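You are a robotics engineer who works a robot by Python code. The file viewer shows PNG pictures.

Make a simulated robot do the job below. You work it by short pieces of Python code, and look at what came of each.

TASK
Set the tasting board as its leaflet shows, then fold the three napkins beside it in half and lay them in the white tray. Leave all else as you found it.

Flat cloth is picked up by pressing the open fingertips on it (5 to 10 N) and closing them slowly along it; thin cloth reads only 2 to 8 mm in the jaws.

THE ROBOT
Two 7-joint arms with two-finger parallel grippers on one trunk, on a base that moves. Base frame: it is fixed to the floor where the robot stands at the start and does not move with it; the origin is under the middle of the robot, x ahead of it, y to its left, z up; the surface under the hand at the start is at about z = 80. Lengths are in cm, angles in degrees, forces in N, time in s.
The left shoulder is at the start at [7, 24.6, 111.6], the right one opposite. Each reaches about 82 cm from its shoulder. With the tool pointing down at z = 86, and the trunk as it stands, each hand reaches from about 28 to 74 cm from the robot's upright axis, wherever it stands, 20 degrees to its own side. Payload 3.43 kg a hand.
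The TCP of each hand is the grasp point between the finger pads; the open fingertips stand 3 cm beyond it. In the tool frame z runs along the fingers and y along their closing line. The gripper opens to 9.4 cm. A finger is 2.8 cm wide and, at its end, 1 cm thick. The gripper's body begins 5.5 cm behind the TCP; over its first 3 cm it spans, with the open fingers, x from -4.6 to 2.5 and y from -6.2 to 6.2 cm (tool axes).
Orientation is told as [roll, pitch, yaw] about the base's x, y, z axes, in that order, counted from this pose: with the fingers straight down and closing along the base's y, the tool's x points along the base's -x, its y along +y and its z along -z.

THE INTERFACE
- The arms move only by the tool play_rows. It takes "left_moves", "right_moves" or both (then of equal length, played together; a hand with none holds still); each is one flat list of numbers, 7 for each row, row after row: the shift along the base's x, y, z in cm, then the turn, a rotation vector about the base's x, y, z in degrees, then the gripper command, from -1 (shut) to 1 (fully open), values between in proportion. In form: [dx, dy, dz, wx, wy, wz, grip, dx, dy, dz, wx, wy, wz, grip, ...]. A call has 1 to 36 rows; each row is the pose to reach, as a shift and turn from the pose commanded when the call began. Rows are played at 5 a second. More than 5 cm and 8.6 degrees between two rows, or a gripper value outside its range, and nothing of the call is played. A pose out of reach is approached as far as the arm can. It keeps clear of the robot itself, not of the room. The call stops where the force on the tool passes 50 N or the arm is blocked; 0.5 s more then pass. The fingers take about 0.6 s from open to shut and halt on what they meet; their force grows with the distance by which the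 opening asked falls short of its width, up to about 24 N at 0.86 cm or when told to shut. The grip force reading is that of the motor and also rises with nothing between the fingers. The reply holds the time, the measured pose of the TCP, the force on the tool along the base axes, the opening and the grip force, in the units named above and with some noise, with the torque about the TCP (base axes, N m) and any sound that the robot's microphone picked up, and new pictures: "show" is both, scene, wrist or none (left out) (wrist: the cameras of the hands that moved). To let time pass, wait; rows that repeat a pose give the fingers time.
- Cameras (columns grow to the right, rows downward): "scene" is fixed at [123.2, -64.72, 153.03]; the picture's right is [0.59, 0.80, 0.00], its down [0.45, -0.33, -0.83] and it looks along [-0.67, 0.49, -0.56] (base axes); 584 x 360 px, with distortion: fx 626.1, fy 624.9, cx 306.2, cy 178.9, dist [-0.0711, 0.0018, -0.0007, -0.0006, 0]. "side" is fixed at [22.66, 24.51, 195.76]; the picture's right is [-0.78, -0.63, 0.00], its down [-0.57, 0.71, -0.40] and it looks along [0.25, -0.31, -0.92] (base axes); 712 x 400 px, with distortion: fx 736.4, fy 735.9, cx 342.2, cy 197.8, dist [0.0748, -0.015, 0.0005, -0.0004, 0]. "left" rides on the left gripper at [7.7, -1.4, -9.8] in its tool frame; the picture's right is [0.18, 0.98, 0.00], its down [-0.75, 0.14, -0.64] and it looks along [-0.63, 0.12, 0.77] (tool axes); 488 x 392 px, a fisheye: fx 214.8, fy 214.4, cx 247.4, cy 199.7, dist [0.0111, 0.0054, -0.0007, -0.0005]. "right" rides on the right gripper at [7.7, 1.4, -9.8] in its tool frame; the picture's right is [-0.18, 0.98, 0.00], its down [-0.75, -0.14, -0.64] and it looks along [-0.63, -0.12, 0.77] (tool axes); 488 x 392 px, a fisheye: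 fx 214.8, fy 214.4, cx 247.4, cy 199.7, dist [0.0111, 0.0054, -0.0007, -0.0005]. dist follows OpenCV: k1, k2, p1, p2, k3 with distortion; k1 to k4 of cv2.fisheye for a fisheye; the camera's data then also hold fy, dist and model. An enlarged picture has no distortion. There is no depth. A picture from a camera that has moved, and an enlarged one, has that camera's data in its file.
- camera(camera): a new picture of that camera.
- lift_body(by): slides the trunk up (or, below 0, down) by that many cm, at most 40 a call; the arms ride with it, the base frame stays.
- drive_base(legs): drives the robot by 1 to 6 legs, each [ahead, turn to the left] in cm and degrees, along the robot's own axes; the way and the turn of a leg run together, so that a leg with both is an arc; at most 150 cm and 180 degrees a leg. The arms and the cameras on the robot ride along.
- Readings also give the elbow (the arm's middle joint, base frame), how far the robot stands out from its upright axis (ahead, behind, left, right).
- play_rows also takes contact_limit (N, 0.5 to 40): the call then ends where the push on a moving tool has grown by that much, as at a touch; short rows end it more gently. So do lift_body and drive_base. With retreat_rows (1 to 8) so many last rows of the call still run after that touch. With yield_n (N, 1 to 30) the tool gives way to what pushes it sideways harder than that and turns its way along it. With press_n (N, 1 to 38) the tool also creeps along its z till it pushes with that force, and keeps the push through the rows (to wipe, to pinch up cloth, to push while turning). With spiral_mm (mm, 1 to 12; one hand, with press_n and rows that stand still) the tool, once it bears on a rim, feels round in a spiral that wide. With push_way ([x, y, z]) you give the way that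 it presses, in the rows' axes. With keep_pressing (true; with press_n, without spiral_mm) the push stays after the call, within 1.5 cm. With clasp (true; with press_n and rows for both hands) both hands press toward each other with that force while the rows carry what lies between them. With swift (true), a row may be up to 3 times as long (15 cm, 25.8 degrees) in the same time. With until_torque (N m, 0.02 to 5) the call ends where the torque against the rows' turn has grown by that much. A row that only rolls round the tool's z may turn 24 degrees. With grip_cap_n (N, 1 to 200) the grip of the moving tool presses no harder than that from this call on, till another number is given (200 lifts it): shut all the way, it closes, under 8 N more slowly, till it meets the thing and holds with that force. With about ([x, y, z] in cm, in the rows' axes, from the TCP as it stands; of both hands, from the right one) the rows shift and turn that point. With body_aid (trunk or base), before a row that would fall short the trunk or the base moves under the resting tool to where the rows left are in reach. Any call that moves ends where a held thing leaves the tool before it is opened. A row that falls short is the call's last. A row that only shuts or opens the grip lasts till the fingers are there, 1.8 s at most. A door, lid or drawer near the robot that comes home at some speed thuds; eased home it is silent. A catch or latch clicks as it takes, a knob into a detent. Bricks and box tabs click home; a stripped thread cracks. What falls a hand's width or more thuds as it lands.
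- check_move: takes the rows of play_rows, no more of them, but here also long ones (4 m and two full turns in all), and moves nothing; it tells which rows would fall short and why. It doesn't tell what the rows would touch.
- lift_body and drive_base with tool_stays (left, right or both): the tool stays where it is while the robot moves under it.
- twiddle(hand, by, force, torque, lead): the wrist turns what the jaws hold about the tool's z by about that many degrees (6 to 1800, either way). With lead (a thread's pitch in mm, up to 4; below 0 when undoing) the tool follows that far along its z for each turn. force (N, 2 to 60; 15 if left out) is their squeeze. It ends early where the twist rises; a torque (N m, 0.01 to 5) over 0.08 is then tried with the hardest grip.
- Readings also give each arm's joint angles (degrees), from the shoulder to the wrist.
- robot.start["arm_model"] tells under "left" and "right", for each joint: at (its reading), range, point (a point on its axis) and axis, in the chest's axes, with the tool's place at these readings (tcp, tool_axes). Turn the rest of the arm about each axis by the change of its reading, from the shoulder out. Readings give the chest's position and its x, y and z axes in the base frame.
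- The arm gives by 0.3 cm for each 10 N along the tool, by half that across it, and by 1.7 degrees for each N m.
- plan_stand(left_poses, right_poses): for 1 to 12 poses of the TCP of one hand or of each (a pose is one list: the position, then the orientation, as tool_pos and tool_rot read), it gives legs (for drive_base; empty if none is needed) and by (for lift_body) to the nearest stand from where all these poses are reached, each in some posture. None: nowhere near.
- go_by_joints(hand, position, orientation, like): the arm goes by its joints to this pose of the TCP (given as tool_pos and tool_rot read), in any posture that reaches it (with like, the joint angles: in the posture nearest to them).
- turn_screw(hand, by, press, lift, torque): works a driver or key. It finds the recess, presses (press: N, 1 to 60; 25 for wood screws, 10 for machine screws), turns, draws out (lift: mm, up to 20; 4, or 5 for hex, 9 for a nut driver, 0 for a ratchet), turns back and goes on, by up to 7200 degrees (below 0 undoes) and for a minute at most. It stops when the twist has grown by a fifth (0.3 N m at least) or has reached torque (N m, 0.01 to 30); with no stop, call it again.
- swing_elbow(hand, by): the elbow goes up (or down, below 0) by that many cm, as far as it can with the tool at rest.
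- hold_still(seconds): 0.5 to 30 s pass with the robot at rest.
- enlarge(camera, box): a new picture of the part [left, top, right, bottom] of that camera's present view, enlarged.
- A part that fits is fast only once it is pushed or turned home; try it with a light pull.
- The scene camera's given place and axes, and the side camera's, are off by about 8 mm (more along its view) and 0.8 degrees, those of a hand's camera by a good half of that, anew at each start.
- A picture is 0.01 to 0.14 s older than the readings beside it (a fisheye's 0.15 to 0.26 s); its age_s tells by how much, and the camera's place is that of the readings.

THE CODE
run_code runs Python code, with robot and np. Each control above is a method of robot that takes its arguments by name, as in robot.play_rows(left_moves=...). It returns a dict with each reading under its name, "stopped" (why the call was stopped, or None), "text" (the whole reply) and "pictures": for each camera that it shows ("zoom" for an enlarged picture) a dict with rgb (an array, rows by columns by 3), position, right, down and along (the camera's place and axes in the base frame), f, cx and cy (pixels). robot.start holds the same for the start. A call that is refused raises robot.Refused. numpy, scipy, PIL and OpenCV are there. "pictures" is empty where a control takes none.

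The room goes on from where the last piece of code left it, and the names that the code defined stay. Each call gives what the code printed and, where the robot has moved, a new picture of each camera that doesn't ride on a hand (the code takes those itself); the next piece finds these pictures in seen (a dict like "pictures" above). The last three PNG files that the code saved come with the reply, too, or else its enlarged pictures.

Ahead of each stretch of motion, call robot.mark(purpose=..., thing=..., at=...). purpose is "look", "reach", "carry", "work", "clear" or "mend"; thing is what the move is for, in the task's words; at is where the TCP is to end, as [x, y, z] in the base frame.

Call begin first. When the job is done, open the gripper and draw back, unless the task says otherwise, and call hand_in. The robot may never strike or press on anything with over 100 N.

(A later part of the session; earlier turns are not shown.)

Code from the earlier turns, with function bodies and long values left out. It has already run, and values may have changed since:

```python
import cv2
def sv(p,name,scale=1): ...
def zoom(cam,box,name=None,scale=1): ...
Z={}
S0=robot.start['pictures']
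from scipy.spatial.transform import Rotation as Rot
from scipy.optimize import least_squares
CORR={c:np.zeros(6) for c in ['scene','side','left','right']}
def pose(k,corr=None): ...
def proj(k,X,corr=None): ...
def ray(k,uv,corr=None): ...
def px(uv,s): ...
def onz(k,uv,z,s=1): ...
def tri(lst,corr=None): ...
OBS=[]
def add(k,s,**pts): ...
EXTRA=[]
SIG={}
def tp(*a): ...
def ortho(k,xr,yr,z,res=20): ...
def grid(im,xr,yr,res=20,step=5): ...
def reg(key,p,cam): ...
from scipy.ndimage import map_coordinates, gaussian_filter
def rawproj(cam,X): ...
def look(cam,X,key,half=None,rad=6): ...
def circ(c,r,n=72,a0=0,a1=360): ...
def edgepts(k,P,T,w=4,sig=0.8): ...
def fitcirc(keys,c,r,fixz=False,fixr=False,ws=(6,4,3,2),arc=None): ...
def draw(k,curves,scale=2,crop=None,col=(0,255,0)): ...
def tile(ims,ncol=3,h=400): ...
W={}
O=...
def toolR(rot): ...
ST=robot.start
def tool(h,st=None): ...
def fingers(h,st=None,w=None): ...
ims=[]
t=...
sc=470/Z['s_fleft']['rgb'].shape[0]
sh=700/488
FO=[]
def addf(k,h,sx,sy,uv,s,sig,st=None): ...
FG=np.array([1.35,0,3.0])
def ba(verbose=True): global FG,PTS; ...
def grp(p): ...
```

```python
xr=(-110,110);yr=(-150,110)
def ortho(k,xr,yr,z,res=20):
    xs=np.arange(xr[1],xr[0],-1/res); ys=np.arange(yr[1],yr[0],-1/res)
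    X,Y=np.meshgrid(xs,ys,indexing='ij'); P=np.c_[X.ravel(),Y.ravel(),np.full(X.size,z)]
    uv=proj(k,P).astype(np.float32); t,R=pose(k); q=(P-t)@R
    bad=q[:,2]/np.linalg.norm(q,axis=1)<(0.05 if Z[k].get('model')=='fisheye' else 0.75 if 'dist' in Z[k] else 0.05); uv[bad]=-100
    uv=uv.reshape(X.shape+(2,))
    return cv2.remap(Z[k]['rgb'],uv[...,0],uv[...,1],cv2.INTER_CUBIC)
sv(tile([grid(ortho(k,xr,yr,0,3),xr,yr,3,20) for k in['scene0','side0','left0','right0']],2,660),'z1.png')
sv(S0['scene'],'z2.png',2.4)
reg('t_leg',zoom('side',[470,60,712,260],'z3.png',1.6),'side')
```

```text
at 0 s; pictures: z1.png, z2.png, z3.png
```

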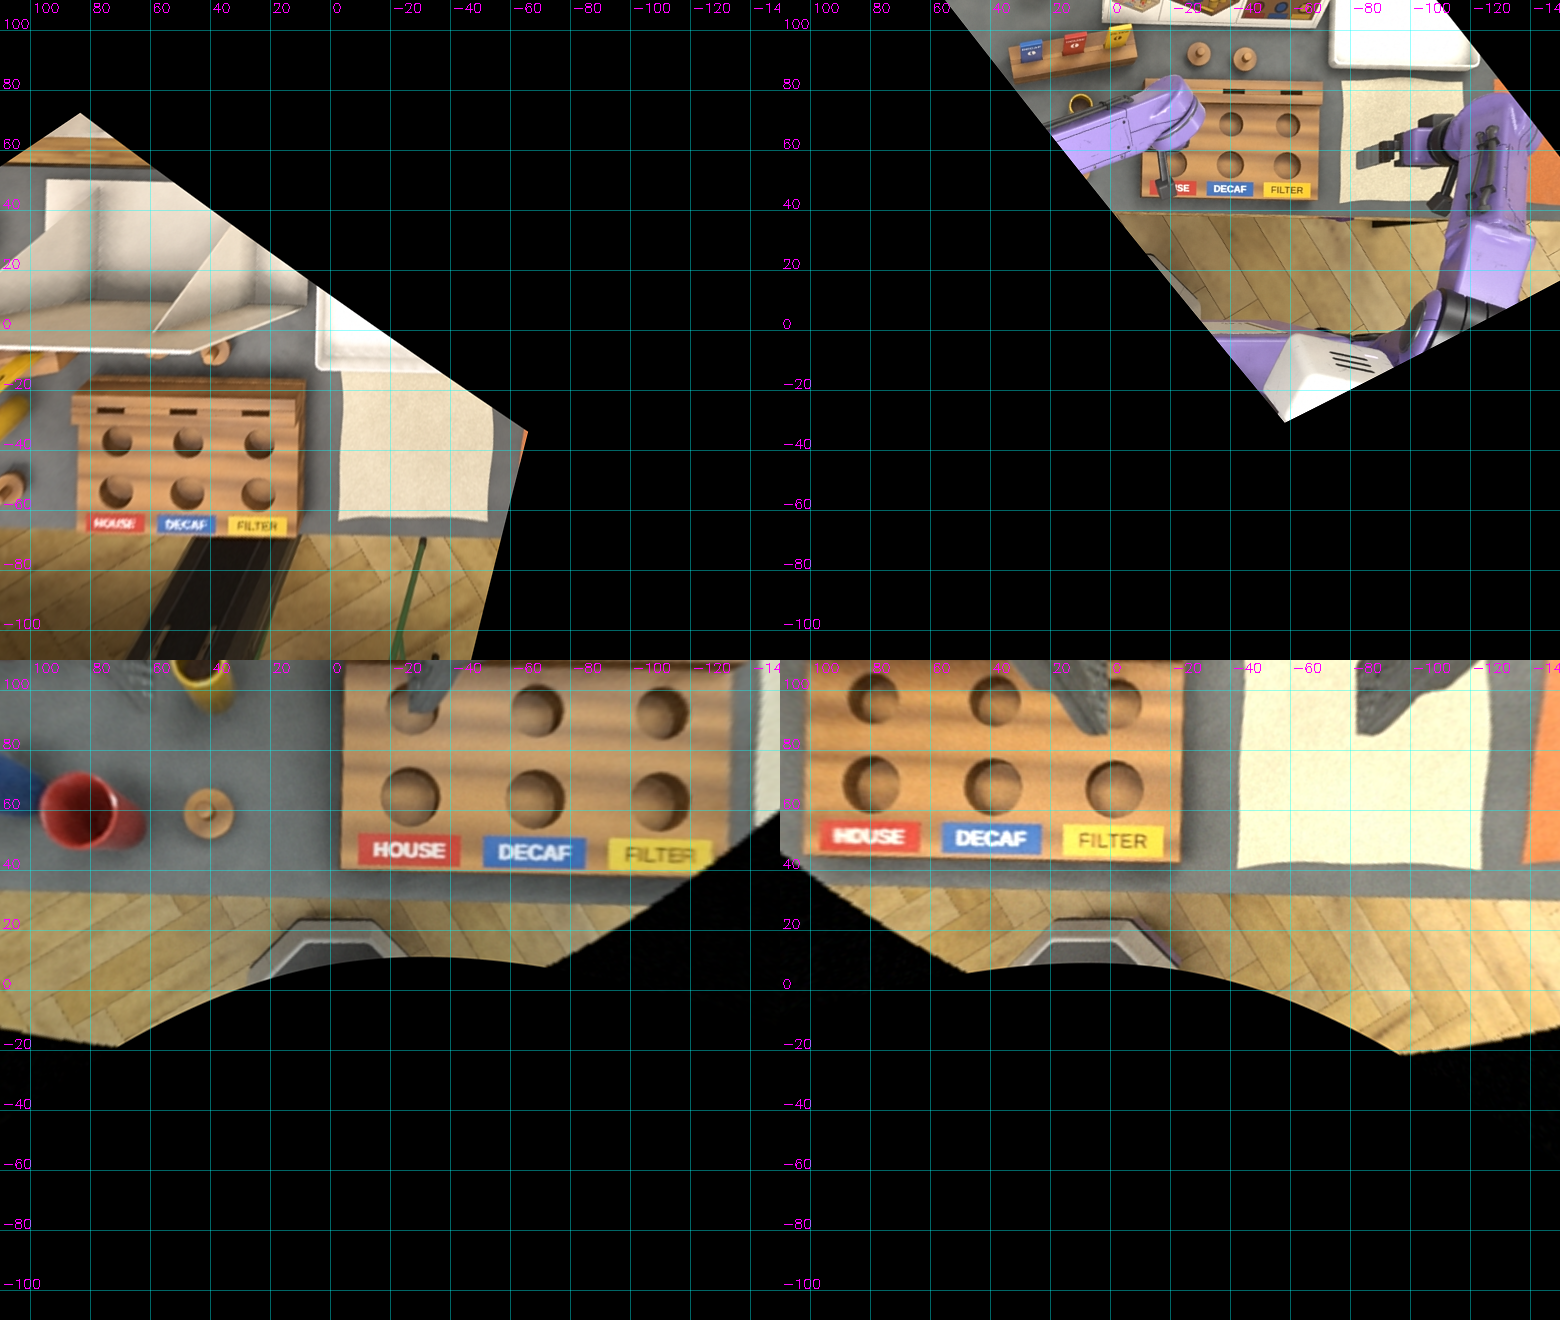

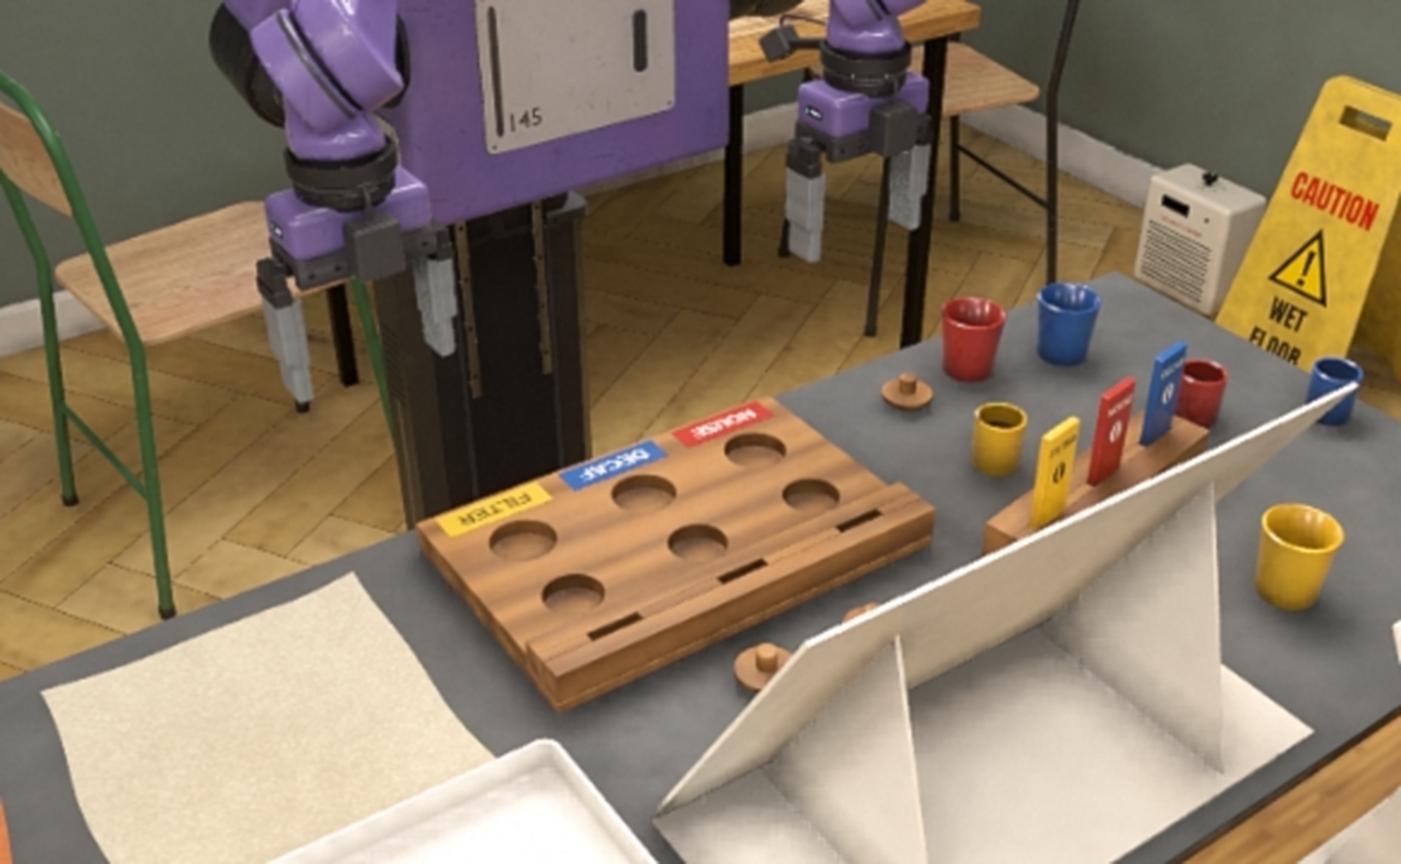

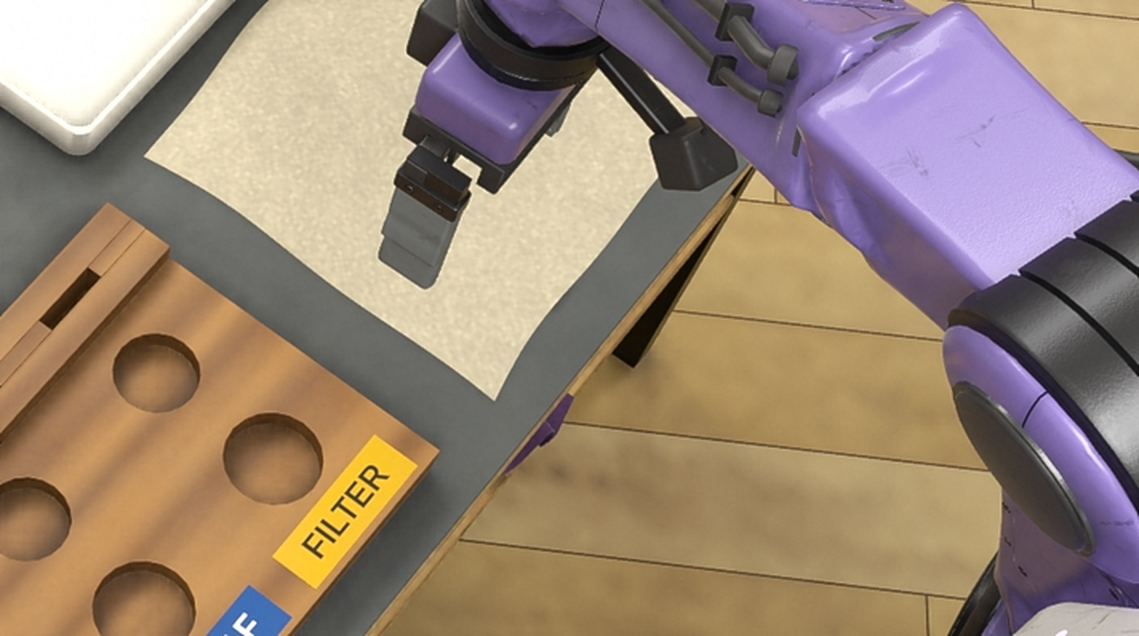

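```python
reg('t_under',zoom('side',[495,165,575,215],'z1.png',1.5),'side')
for uv in[(572,395),(508,472),(550,435),(636,367),(612,353)]: print(onz('t_leg',uv,0,1.6),onz('t_leg',uv,20,1.6))
AM=robot.start['arm_model']
def fk(h,q):
    m=AM[h]; R=np.eye(3); t=np.zeros(3); pts=[]; ax=[]
    for i in range(7):
        p=np.array(m['point'][i]); a=np.array(m['axis'][i]); a=a/np.linalg.norm(a); pts.append(R@p+t); ax.append(R@a)
        Ri=Rot.from_rotvec(a*np.radians(q[i]-m['at'][i])).as_matrix(); t=R@(p-Ri@p)+t; R=R@Ri
    return R@np.array(m['tcp'])+t, R@np.array(m['tool_axes']).T, np.array(pts), np.array(ax)
def chest(stand):
    x,y,hd,z=stand; return np.array([x,y,z]),Rot.from_euler('z',hd,degrees=True).as_matrix()
def ik(h,pos,rot,stand,q0,it=60):
    c,Rc=chest(stand); p=Rc.T@(np.array(pos)-c); Rt=Rc.T@toolR(rot); q=np.array(q0,float); rg=np.array(AM[h]['range'])
    for _ in range(it):
        t,R,P,A=fk(h,q); e=np.r_[p-t,20*Rot.from_matrix(Rt@R.T).as_rotvec()]
        if np.linalg.norm(e)<.02: break
        J=np.r_[np.cross(A,t-P).T,20*A.T]
        m=np.minimum(q-rg[:,0],rg[:,1]-q); w=np.clip(m/25,0.05,1); Wm=np.diag(w)
        dq=np.degrees(Wm@J.T@np.linalg.solve(J@Wm@J.T+1.0*np.eye(6),e)); dq*=min(1,10/np.abs(dq).max())
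        q=np.clip(q+dq,rg[:,0],rg[:,1])
    return q,np.linalg.norm(e)
poses=[((64,9.9,92.5),99.7),((55,-24,98),89),((55,-24,92),89),((61.3,25.6,98),99.7),((52,16,85.7),0),((49,-24,87),0),((64.5,46.5,85.7),0),((57.5,36,85.7),0),((62,-16,84.5),0),((40.6,16,84.5),0),((78,22.5,87),0),((78,22.5,101),0),((41.3,-23.6,88),0),((39.5,24.7,87),0),((39.5,24.7,96),0),((42.7,34.3,87),0)]
print(robot.plan_stand(left_poses=[list(p)+[0,0,y] for p,y in poses[:2]+poses[3:4]+poses[5:7]+poses[8:11]+poses[11:15]])['text'])
for stand in[(12,-2,-18,111.6),(12,-1.5,-12,111.6),(14,-1.5,-10,111.6),(15,0,0,111.6),(12,-1.5,-12,118)]:
    c,Rc=chest(stand); sh_=c+Rc@[7,24.63,0]
    print(stand,sh_,[round(float(np.linalg.norm(np.array(p)+[0,0,19]-sh_))) for p,y in poses])
```

```text
[ 37.05 -81.31   0.  ] [ 35.6  -70.48  20.  ]
[ 37.38 -71.17   0.  ] [ 35.9  -61.38  20.  ]
[ 36.42 -76.65   0.  ] [ 35.04 -66.3   20.  ]
[ 33.99 -87.42   0.  ] [ 32.86 -75.97  20.  ]
[ 36.5  -87.26   0.  ] [ 35.11 -75.83  20.  ]
legs: [[0.0, -45.0], [31.82, 0.0], [0.0, 45.0]]
by: 10.0
(12, -2, -18, 111.6) [ 26.27  19.26 111.6 ] [39, 52, 52, 36, 27, 49, 47, 36, 51, 17, 52, 53, 46, 15, 15, 23]
(12, -1.5, -12, 111.6) [ 23.97  21.14 111.6 ] [42, 55, 55, 38, 29, 52, 48, 37, 54, 19, 54, 55, 48, 17, 16, 24]
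(14, -1.5, -10, 111.6) [ 25.17  21.54 111.6 ] [41, 55, 54, 37, 28, 52, 47, 36, 53, 18, 53, 54, 48, 16, 15, 22]
(15, 0, 0, 111.6) [ 22.    24.63 111.6 ] [45, 59, 59, 40, 32, 56, 48, 38, 58, 22, 56, 57, 52, 18, 18, 24]
(12, -1.5, -12, 118) [ 23.97  21.14 118.  ] [42, 55, 55, 38, 31, 53, 50, 39, 55, 23, 55, 54, 49, 20, 16, 26]
at 0 s; pictures: scene, side, z1.png
```

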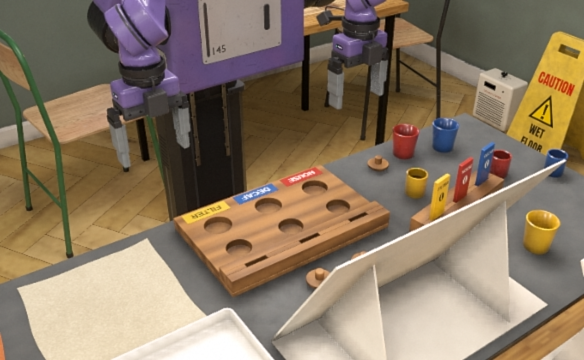

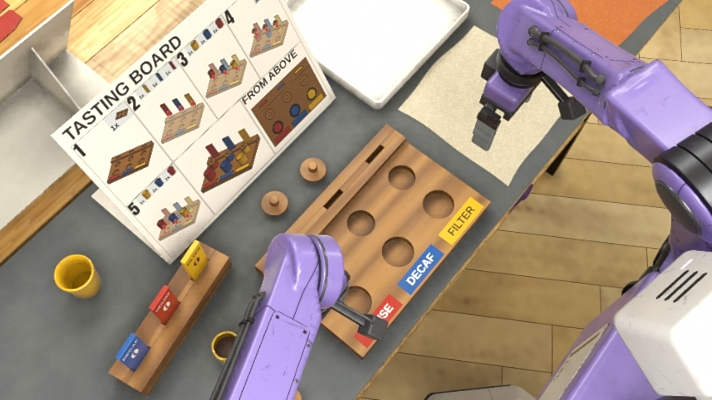

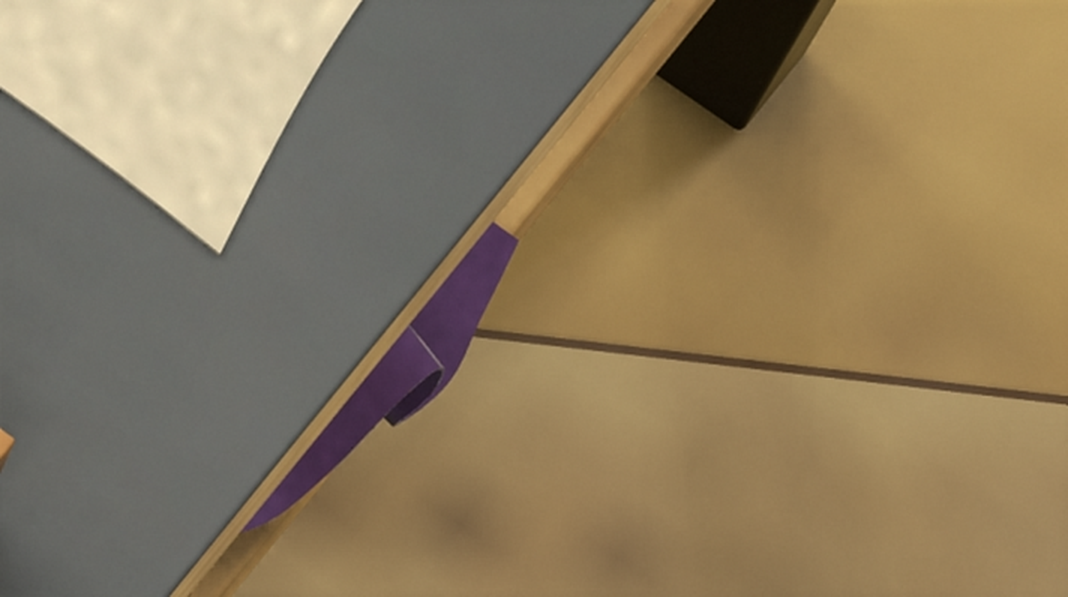

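```python
reg('r_edge',zoom('right',[120,20,300,110],'z1.png',2.2),'right')
reg('t_edge1',zoom('side',[340,190,540,400],'z2.png',2),'side')
reg('r_far',zoom('right',[0,130,140,330],'z3.png',2.2),'right')
```

```text
at 0 s; pictures: z1.png, z2.png, z3.png
```

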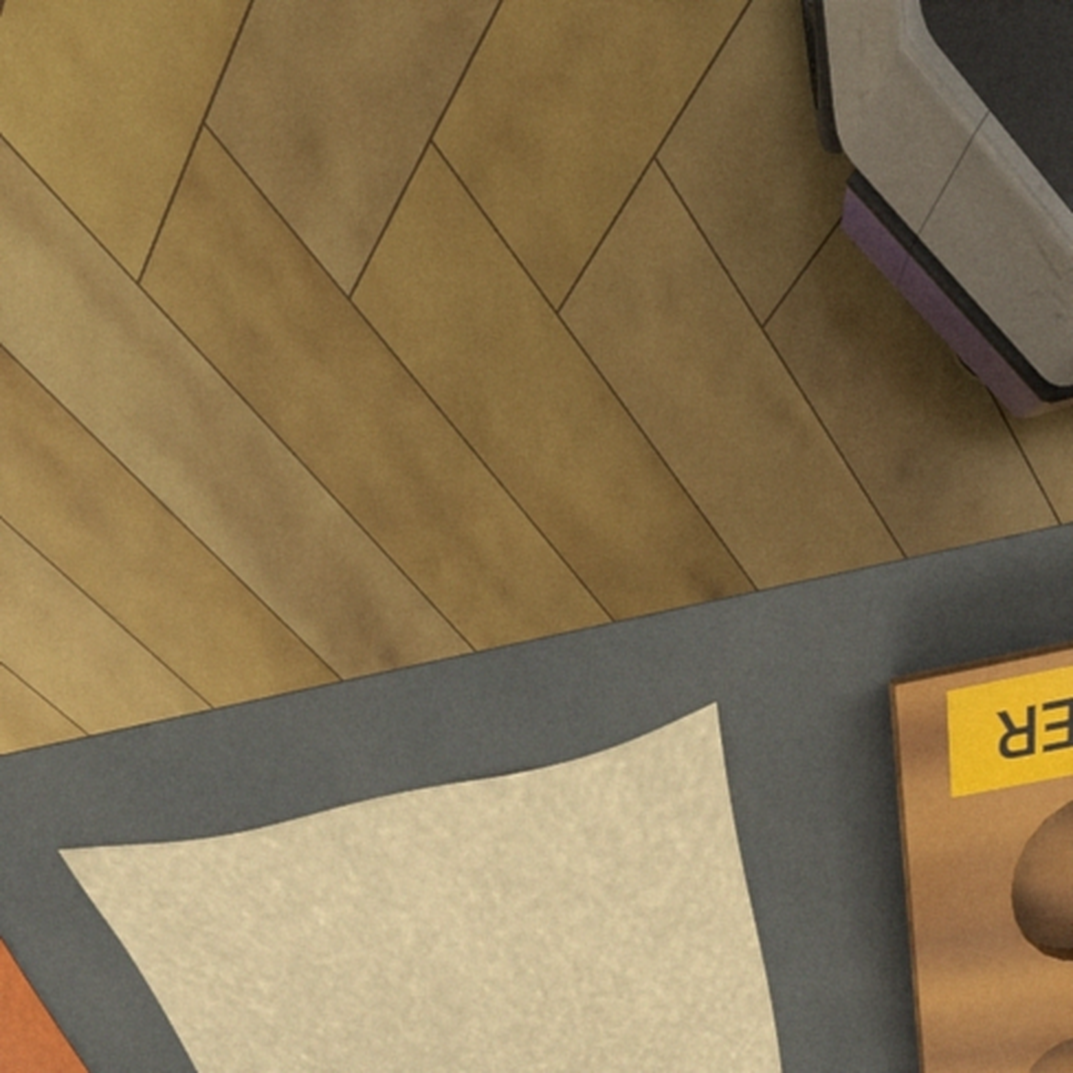

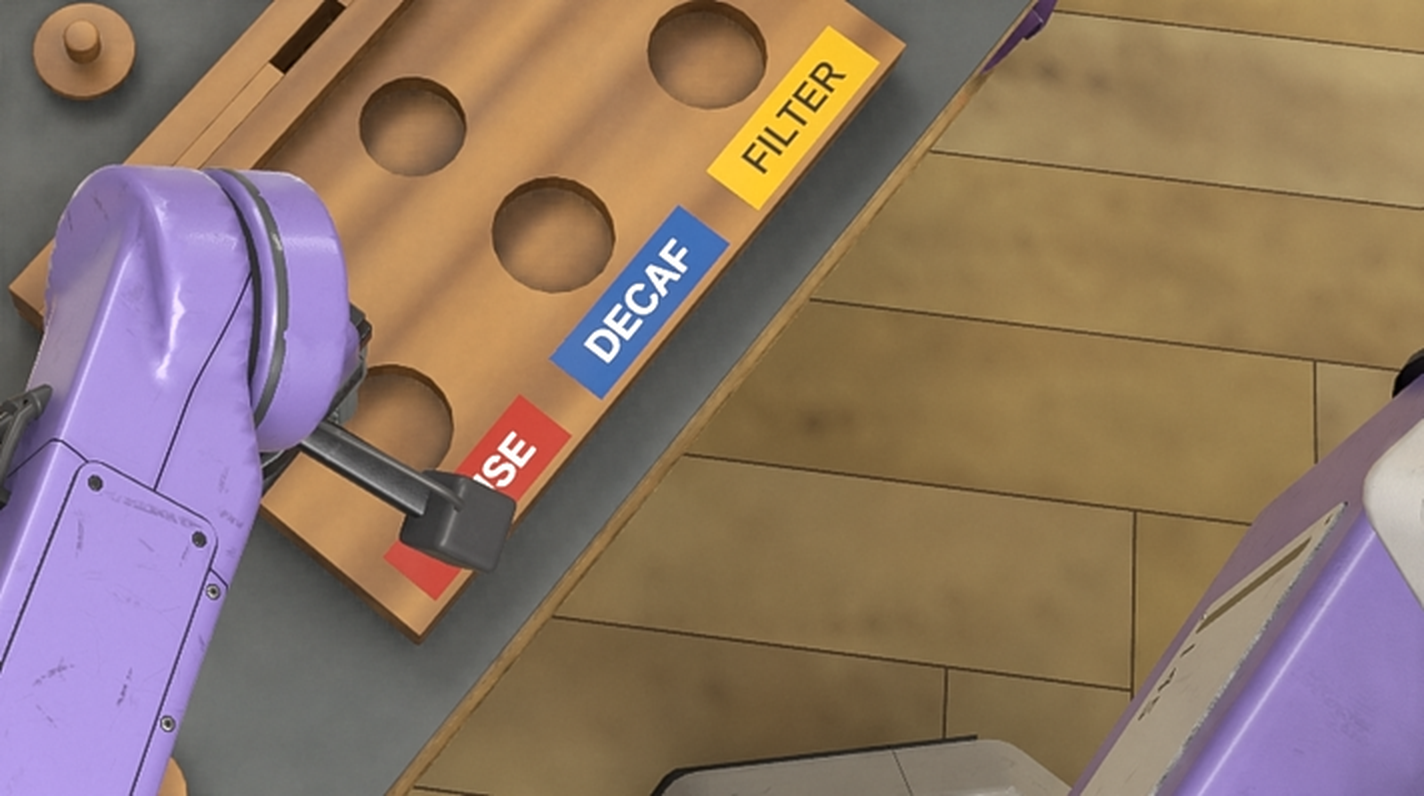

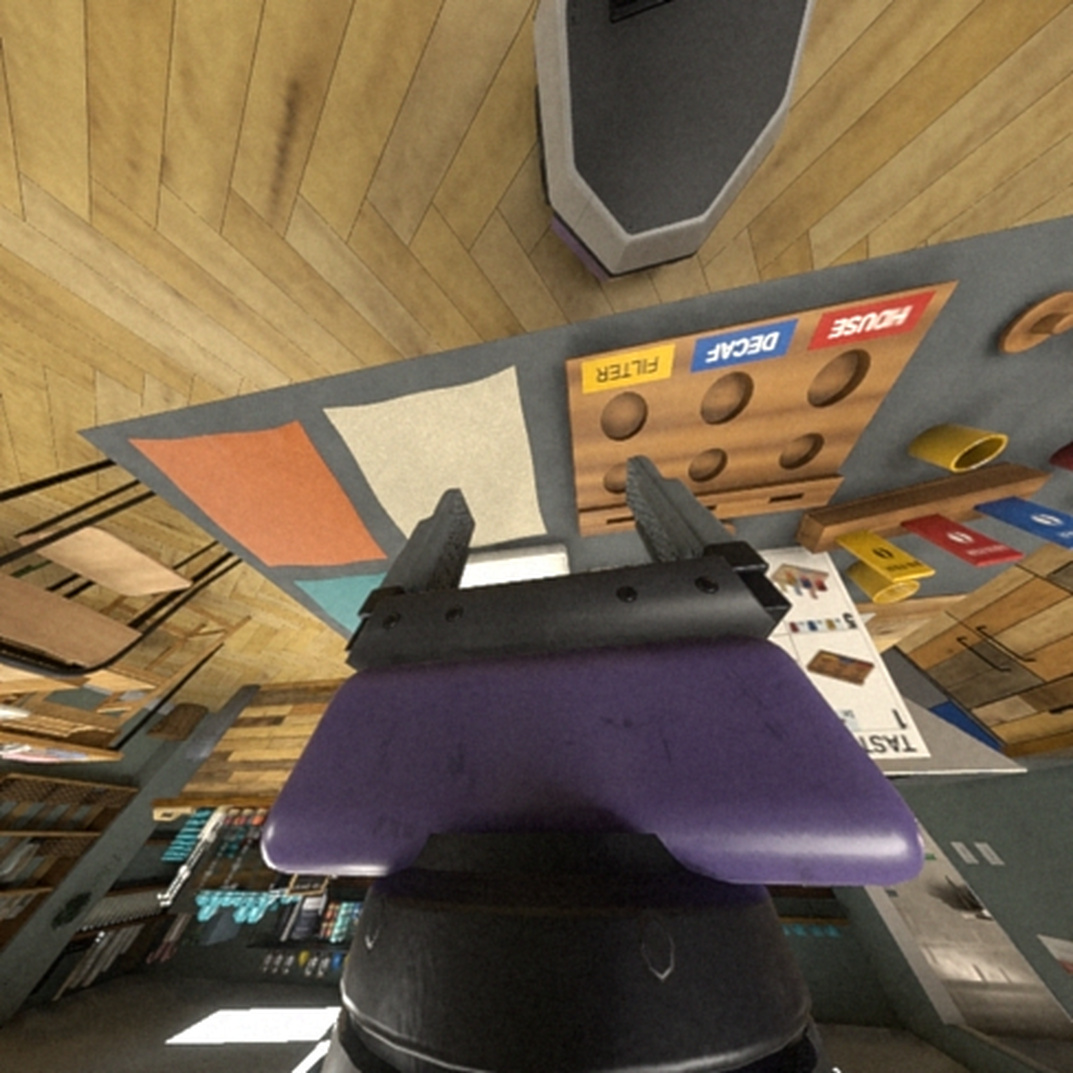

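```python
def RZ(a): return Rot.from_euler('z',a,degrees=True)
def emu(h,wps,stand,st=None):
    st=st or ST; x,y,hd,dz=stand; bx,by,bh=st['robot x, y, heading']
    p0=np.array(st[h+'_tool_pos']); r0=Rot.from_euler('xyz',st[h+'_tool_rot'],degrees=True); rows=[]
    for p,r in wps:
        r=Rot.from_euler('xyz',[0,0,r] if np.isscalar(r) else r,degrees=True)
        q=RZ(bh-hd).apply(np.array(p,float)-[x,y,dz])+[bx,by,0]; rr=RZ(bh-hd)*r
        rows+=list(q-p0)+list(np.degrees((rr*r0.inv()).as_rotvec()))+[0]
    try: return robot.check_move(**{h+'_moves':[float(v) for v in rows]})['text']
    except robot.Refused as e: return 'REF '+str(e)
A=[((41.6,8.2,102.4),0),((64,9.9,99),99.7),((64,9.9,92.5),99.7),((64,9.9,98),99.7),((55,-24,98),89),((55,-24,92),89),((55,-24,98),89),((61.3,25.6,98),99.7),((61.3,25.6,92.5),99.7),((55.5,-2,92.5),89),((52,16,95),0),((52,16,85.7),0),((49,-24,93),0),((49,-24,87),0)]
B=[((49,-24,93),0),((64.5,46.5,93),0),((64.5,46.5,85.7),0),((49,-13,93),0),((40.6,16,84.5),0),((62,-16,99),0),((62,-16,84.5),0)]
C=[((49,-2,99),0),((78,22.5,99),0),((78,22.5,87),0),((78,22.5,101),0),((41.3,-23.6,97),0),((41.3,-23.6,88),0),((42.7,34.3,94),0),((42.7,34.3,87),0),((42,-13,94),0),((39.5,24.7,94),0),((39.5,24.7,87),0),((39.5,24.7,94),0),((41.7,-2,88),0)]
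for stand in[(3,-.8,-30,0),(3,-.8,-30,8),(0,0,-38,8)]:
    print('==',stand)
    for w in(A,B,C): print(emu('left',w,stand))
```

```text
== (3, -0.8, -30, 0)
left hand would fall short: row 1 (row 1: joint 4 at its end (1 is at the shoulder); short by 2.8 cm and 4.0 degrees; another posture of the arm reaches the last pose; with body_aid the robot looks for a place from which the rows are in reach)
left hand would fall short: row 2, 3, 4, 5, 6 (row 2: joint 7 at its end (1 is at the shoulder); short by 18.9 cm and 0.0 degrees; another posture of the arm reaches the last pose; with body_aid the robot looks for a place from which the rows are in reach)
left hand would fall short: row 2, 3, 4, 5, 7, 8, 9, 10, 11, 12, 13 (row 2: joint 7 at its end (1 is at the shoulder); short by 9.1 cm and 0.0 degrees; another posture of the arm reaches the last pose; with body_aid the robot looks for a place from which the rows are in reach)
== (3, -0.8, -30, 8)
left hand would fall short: row 1, 2 (row 1: joint 4 at its end (1 is at the shoulder); short by 6.0 cm and 7.0 degrees; another posture of the arm reaches the last pose; with body_aid the robot looks for a place from which the rows are in reach)
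left hand would fall short: row 2, 3, 4, 5 (row 2: joint 7 at its end (1 is at the shoulder); short by 15.4 cm and 0.0 degrees; another posture of the arm reaches the last pose; with body_aid the robot looks for a place from which the rows are in reach)
left hand would fall short: row 2, 3, 4, 5, 7, 8, 9, 10, 11, 12, 13 (row 2: joint 7 at its end (1 is at the shoulder); short by 6.3 cm and 0.0 degrees; another posture of the arm reaches the last pose; with body_aid the robot looks for a place from which the rows are in reach)
== (0, 0, -38, 8)
left hand would fall short: row 1, 2 (row 1: joint 4 at its end (1 is at the shoulder); short by 9.0 cm and 11.0 degrees; another posture of the arm reaches the last pose; with body_aid the robot looks for a place from which the rows are in reach)
left hand would fall short: row 2, 3, 4 (row 2: joint 7 at its end (1 is at the shoulder); short by 17.6 cm and 0.0 degrees; another posture of the arm reaches the last pose; with body_aid the robot looks for a place from which the rows are in reach)
left hand would fall short: row 2, 3, 4, 5, 7, 8, 9, 10, 11, 12, 13 (row 2: joint 7 at its end (1 is at the shoulder); short by 7.1 cm and 2.0 degrees; another posture of the arm reaches the last pose; with body_aid the robot looks for a place from which the rows are in reach)
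at 0 s; pictures: scene, side
```

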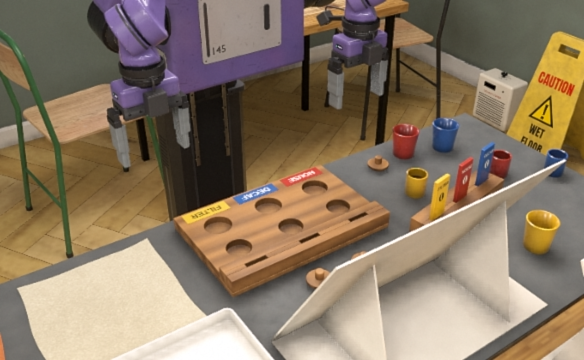

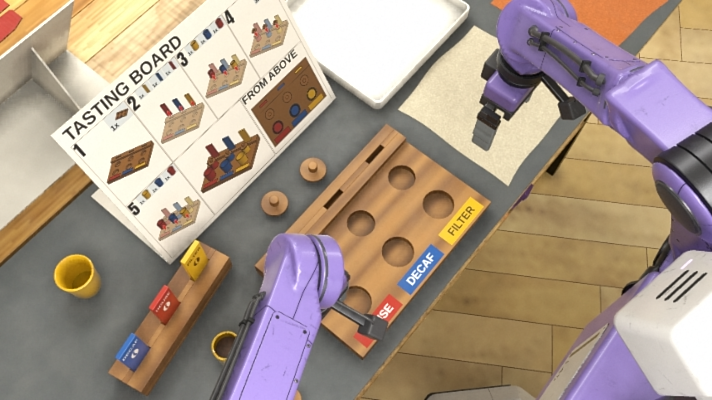

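```python
q=np.array(AM['left']['at'])
for j4 in[2,10,20,30,40,60,113,130,140,144]:
    q[3]=j4; t,R,P,A_=fk('left',q); print(j4,round(np.linalg.norm(P[5]-P[1]),1),end=' | ')
print()
pts=dict(cY=(64,9.9,92.5),sY=(55,-24,92),sYu=(55,-24,98),JY=(52,16,85.7),jY=(49,-24,86.5),JB=(64.5,46.5,85.7),L2=(62,-16,84.5),L1=(40.6,16,84.5),L1u=(42,14,89),CY=(78,22.5,87),cYw=(41.3,-23.6,88),CR=(39.5,24.7,87),CRu=(42,22,91),CB=(42.7,34.3,87),cRw=(41.7,-2,88),cRwu=(42,-2,91))
print(list(pts))
for stand in[(3,-.8,-30,124),(3,-.5,-20,124),(3,-.5,-20,120),(4,-.5,-15,120),(3,-.8,-25,122),(0,0,-30,122),(0,0,-35,124),(0,0,-45,124),(0,0,-55,124),(0,0,-65,124)]:
    c,Rc=chest(stand); sh_=c+Rc@[7,24.63,0]
    print(stand,sh_,[round(float(np.linalg.norm(np.array(p)+[0,0,19]-sh_)),1) for p in pts.values()])
```

```text
2 62.5 | 10 62.7 | 20 62.5 | 30 61.8 | 40 60.7 | 60 57.1 | 113 39.6 | 130 32.0 | 140 27.2 | 144 25.3 | 
['cY', 'sY', 'sYu', 'JY', 'jY', 'JB', 'L2', 'L1', 'L1u', 'CY', 'cYw', 'CR', 'CRu', 'CB', 'cRw', 'cRwu']
(3, -0.8, -30, 124) [ 21.38  17.03 124.  ] [45.0, 54.6, 53.5, 36.2, 52.8, 55.7, 56.2, 28.1, 26.3, 59.7, 48.3, 26.7, 25.4, 32.8, 32.6, 31.4]
(3, -0.5, -20, 124) [ 18.    20.25 124.  ] [48.8, 59.1, 58.1, 39.3, 57.1, 56.8, 60.6, 30.8, 29.5, 62.7, 52.5, 28.4, 27.8, 33.6, 36.7, 35.6]
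(3, -0.5, -20, 120) [ 18.    20.25 120.  ] [47.9, 58.4, 57.8, 37.5, 55.9, 55.5, 59.3, 28.3, 27.5, 61.7, 51.3, 26.0, 26.1, 31.7, 35.0, 34.2]
(4, -0.5, -15, 120) [ 17.14  21.48 120.  ] [49.0, 59.9, 59.3, 38.5, 57.4, 55.7, 60.7, 29.2, 28.6, 62.5, 52.8, 26.6, 26.8, 31.8, 36.4, 35.6]
(3, -0.8, -25, 122) [ 19.75  18.56 122.  ] [46.3, 56.3, 55.5, 36.7, 54.2, 55.5, 57.6, 28.0, 26.7, 60.5, 49.7, 26.1, 25.5, 32.1, 33.6, 32.6]
(0, 0, -30, 122) [ 18.38  17.83 122.  ] [47.5, 56.7, 55.8, 37.9, 54.4, 57.0, 58.2, 29.0, 27.7, 61.9, 49.7, 27.4, 26.8, 33.4, 34.1, 33.1]
(0, 0, -35, 124) [ 19.86  16.16 124.  ] [46.3, 54.9, 53.8, 37.5, 53.0, 57.3, 56.8, 29.2, 27.4, 61.2, 48.3, 28.0, 26.8, 34.3, 33.1, 31.9]
(0, 0, -45, 124) [ 22.37  12.47 124.  ] [43.5, 50.6, 49.4, 35.5, 48.8, 57.5, 52.9, 27.7, 25.4, 59.3, 44.1, 27.7, 25.9, 34.8, 29.5, 28.1]
(0, 0, -55, 124) [ 24.19   8.39 124.  ] [41.8, 46.6, 45.2, 34.7, 44.8, 58.7, 49.4, 27.3, 24.6, 58.5, 40.1, 28.7, 26.4, 36.6, 26.5, 24.9]
(0, 0, -65, 124) [ 25.28   4.06 124.  ] [41.1, 42.9, 41.5, 35.1, 41.1, 60.9, 46.6, 28.2, 25.2, 58.7, 36.2, 30.9, 28.2, 39.3, 24.4, 22.6]
at 0 s; pictures: none, as the robot has not moved
```

```python
A=[((55,0,101),50),((64,9.9,99),99.7),((64,9.9,92.5),99.7),((64,9.9,98),99.7),((55,-24,98),89),((55,-24,92),89),((55,-24,98),89),((61.3,25.6,98),99.7),((61.3,25.6,92.5),99.7),((55.5,-2,92.5),89),((52,16,95),10),((52,16,85.7),10),((49,-24,93),0),((49,-24,87),0)]
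for stand in[(0,0,-40,0)]:
    print(emu('left',A,stand))
    for yw in(10,25,40,55):
        print(yw,emu('left',[((49,-24,93),0),((52,10,93),yw/2),((64.5,46.5,93),yw),((64.5,46.5,85.7),yw),((52,10,93),yw/2),((49,-13,93),0),((52,16,93),yw/2),((57.5,36,85.7),yw),((52,16,93),yw/2),((49,-2,87),0)],stand))
stand=(0,0,-40,12.5)
for yw in(10,25,40,55):
    print(yw,'L',emu('left',[((49,-2,99),0),((44,12,92),yw),((40.6,16,84.5),yw),((44,12,90),yw),((49,-2,92),0),((62,-16,99),0),((62,-16,84.5),0)],stand))
    print(yw,'C',emu('left',[((49,-2,99),0),((78,22.5,99),yw),((78,22.5,87),yw),((78,22.5,95),yw),((50,0,97),0),((41.3,-23.6,97),0),((41.3,-23.6,88),0),((47,5,96),yw/2),((42.7,34.3,94),yw),((42.7,34.3,87),yw),((47,10,94),yw/2),((42,-13,94),0),((46,10,94),yw/2),((41,24.7,92),yw),((39.5,24.7,87),yw),((42,24.7,90),yw),((46,10,91),yw/2),((41.7,-2,88),0)],stand))
```

```text
every row is in reach
10 left hand would fall short: row 3, 4, 5 (row 3: joint 7 at its end (1 is at the shoulder); short by 17.0 cm and 2.0 degrees; another posture of the arm reaches the last pose; with body_aid the robot looks for a place from which the rows are in reach)
25 left hand would fall short: row 3, 4, 5 (row 3: joint 7 at its end (1 is at the shoulder); short by 9.3 cm and 3.0 degrees; another posture of the arm reaches the last pose; with body_aid the robot looks for a place from which the rows are in reach)
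40 every row is in reach
55 every row is in reach
10 L every row is in reach
10 C left hand would fall short: row 2, 3, 4 (row 2: joint 7 at its end (1 is at the shoulder); short by 2.5 cm and 1.0 degrees; another posture of the arm reaches the last pose; with body_aid the robot looks for a place from which the rows are in reach)
25 L every row is in reach
25 C every row is in reach
40 L every row is in reach
40 C every row is in reach
55 L every row is in reach
55 C every row is in reach
at 0 s; pictures: scene, side
```

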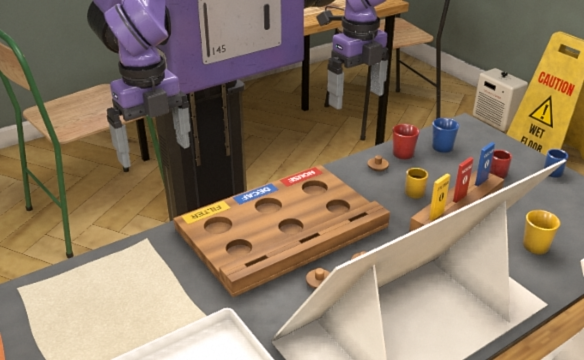

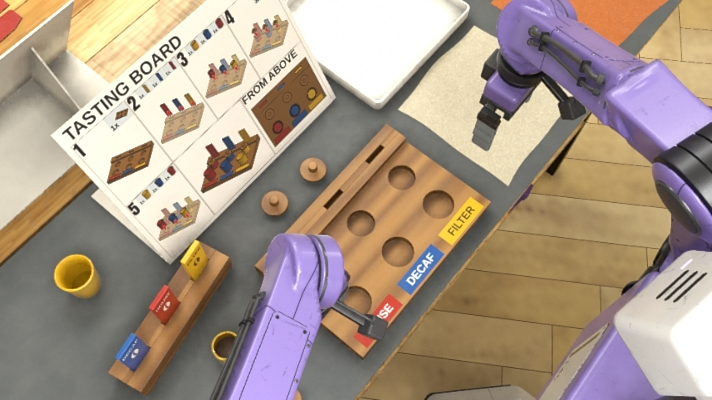

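```python
for n in['cY','cR','cB']:
    look('scene',grp(n)-[0,0,4.5],'s_'+n,half=np.array([58,36])); look('side',grp(n)-[0,0,4],'t_'+n,half=np.array([59,33]))
for n,p in dict(L1=(40.6,16.2,82),L2=(62.3,-16.1,82),L3=(63.3,-7.1,82)).items():
    look('scene',p,'s_'+n,half=np.array([48,30]))
    if n!='L1': look('side',p,'t_'+n,half=np.array([59,33]))
look('side',(78,22.5,84),'t_CY',half=np.array([59,33]))
for n,p in dict(L1=(40.6,16.2,82),CR=(39.5,24.7,85),CB=(42.7,34.3,85),JY=(52.2,16,84),JR=(57.5,36,84),JB=(64.5,46.5,84)).items(): look('left',p,'l0_'+n,half=np.array([40,40]))
def show(r):
    global ST
    ST={**ST,**{k:v for k,v in r.items() if k not in('pictures','text')}}
    print(r['text'])
robot.mark(purpose='reach',thing='name cards of the tasting board',at=[37,-20.5,102.4])
r=robot.drive_base(legs=[[0,-40]]); show(r)
reg('r1',robot.camera(camera='right')['pictures']['right'],'right'); sv(Z['r1'],'z1.png',2.2)
reg('l1',robot.camera(camera='left')['pictures']['left'],'left'); sv(Z['l1'],'z2.png',2.2)
```

```text
clock: 2.5
left_tool_pos: [37.23, -20.29, 102.36]
left_tool_rot: [0.0, 0.0, -39.6]
left_ft_force: [-0.2, -0.8, -0.4]
left_torque: [0.12, -0.03, -0.01]
left_grip_width: 9.4
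left_grasp_force: 0.1
left_joint angles: [134.5, 30.9, 60.3, 113.1, 98.1, 88.2, -138.5]
left_elbow: [44.4, 11.6, 128.9]
right_tool_pos: [9.04, -50.47, 103.3]
right_tool_rot: [-0.1, -0.1, -39.7]
right_ft_force: [-0.3, -0.4, 0.2]
right_torque: [0.03, -0.05, 0.0]
right_grip_width: 9.4
right_grasp_force: 0.1
right_joint angles: [169.7, -17.8, -23.6, 123.6, 42.7, -65.9, -17.8]
right_elbow: [0.5, -22.4, 138.6]
trunk travel left (down, up): [-69.6, 14.4]
robot x, y, heading: [-0.09, 0.01, -39.9]
stands out: [48.0, 27.0, 45.0, 39.0]
chest position: [0.04, 0.03, 111.62]
chest axes: [[0.7687, -0.6396, -0.0001], [0.6396, 0.7687, -0.0004], [0.0004, 0.0003, 1.0]]
at 2 s; pictures: scene, side, z1.png, z2.png
```

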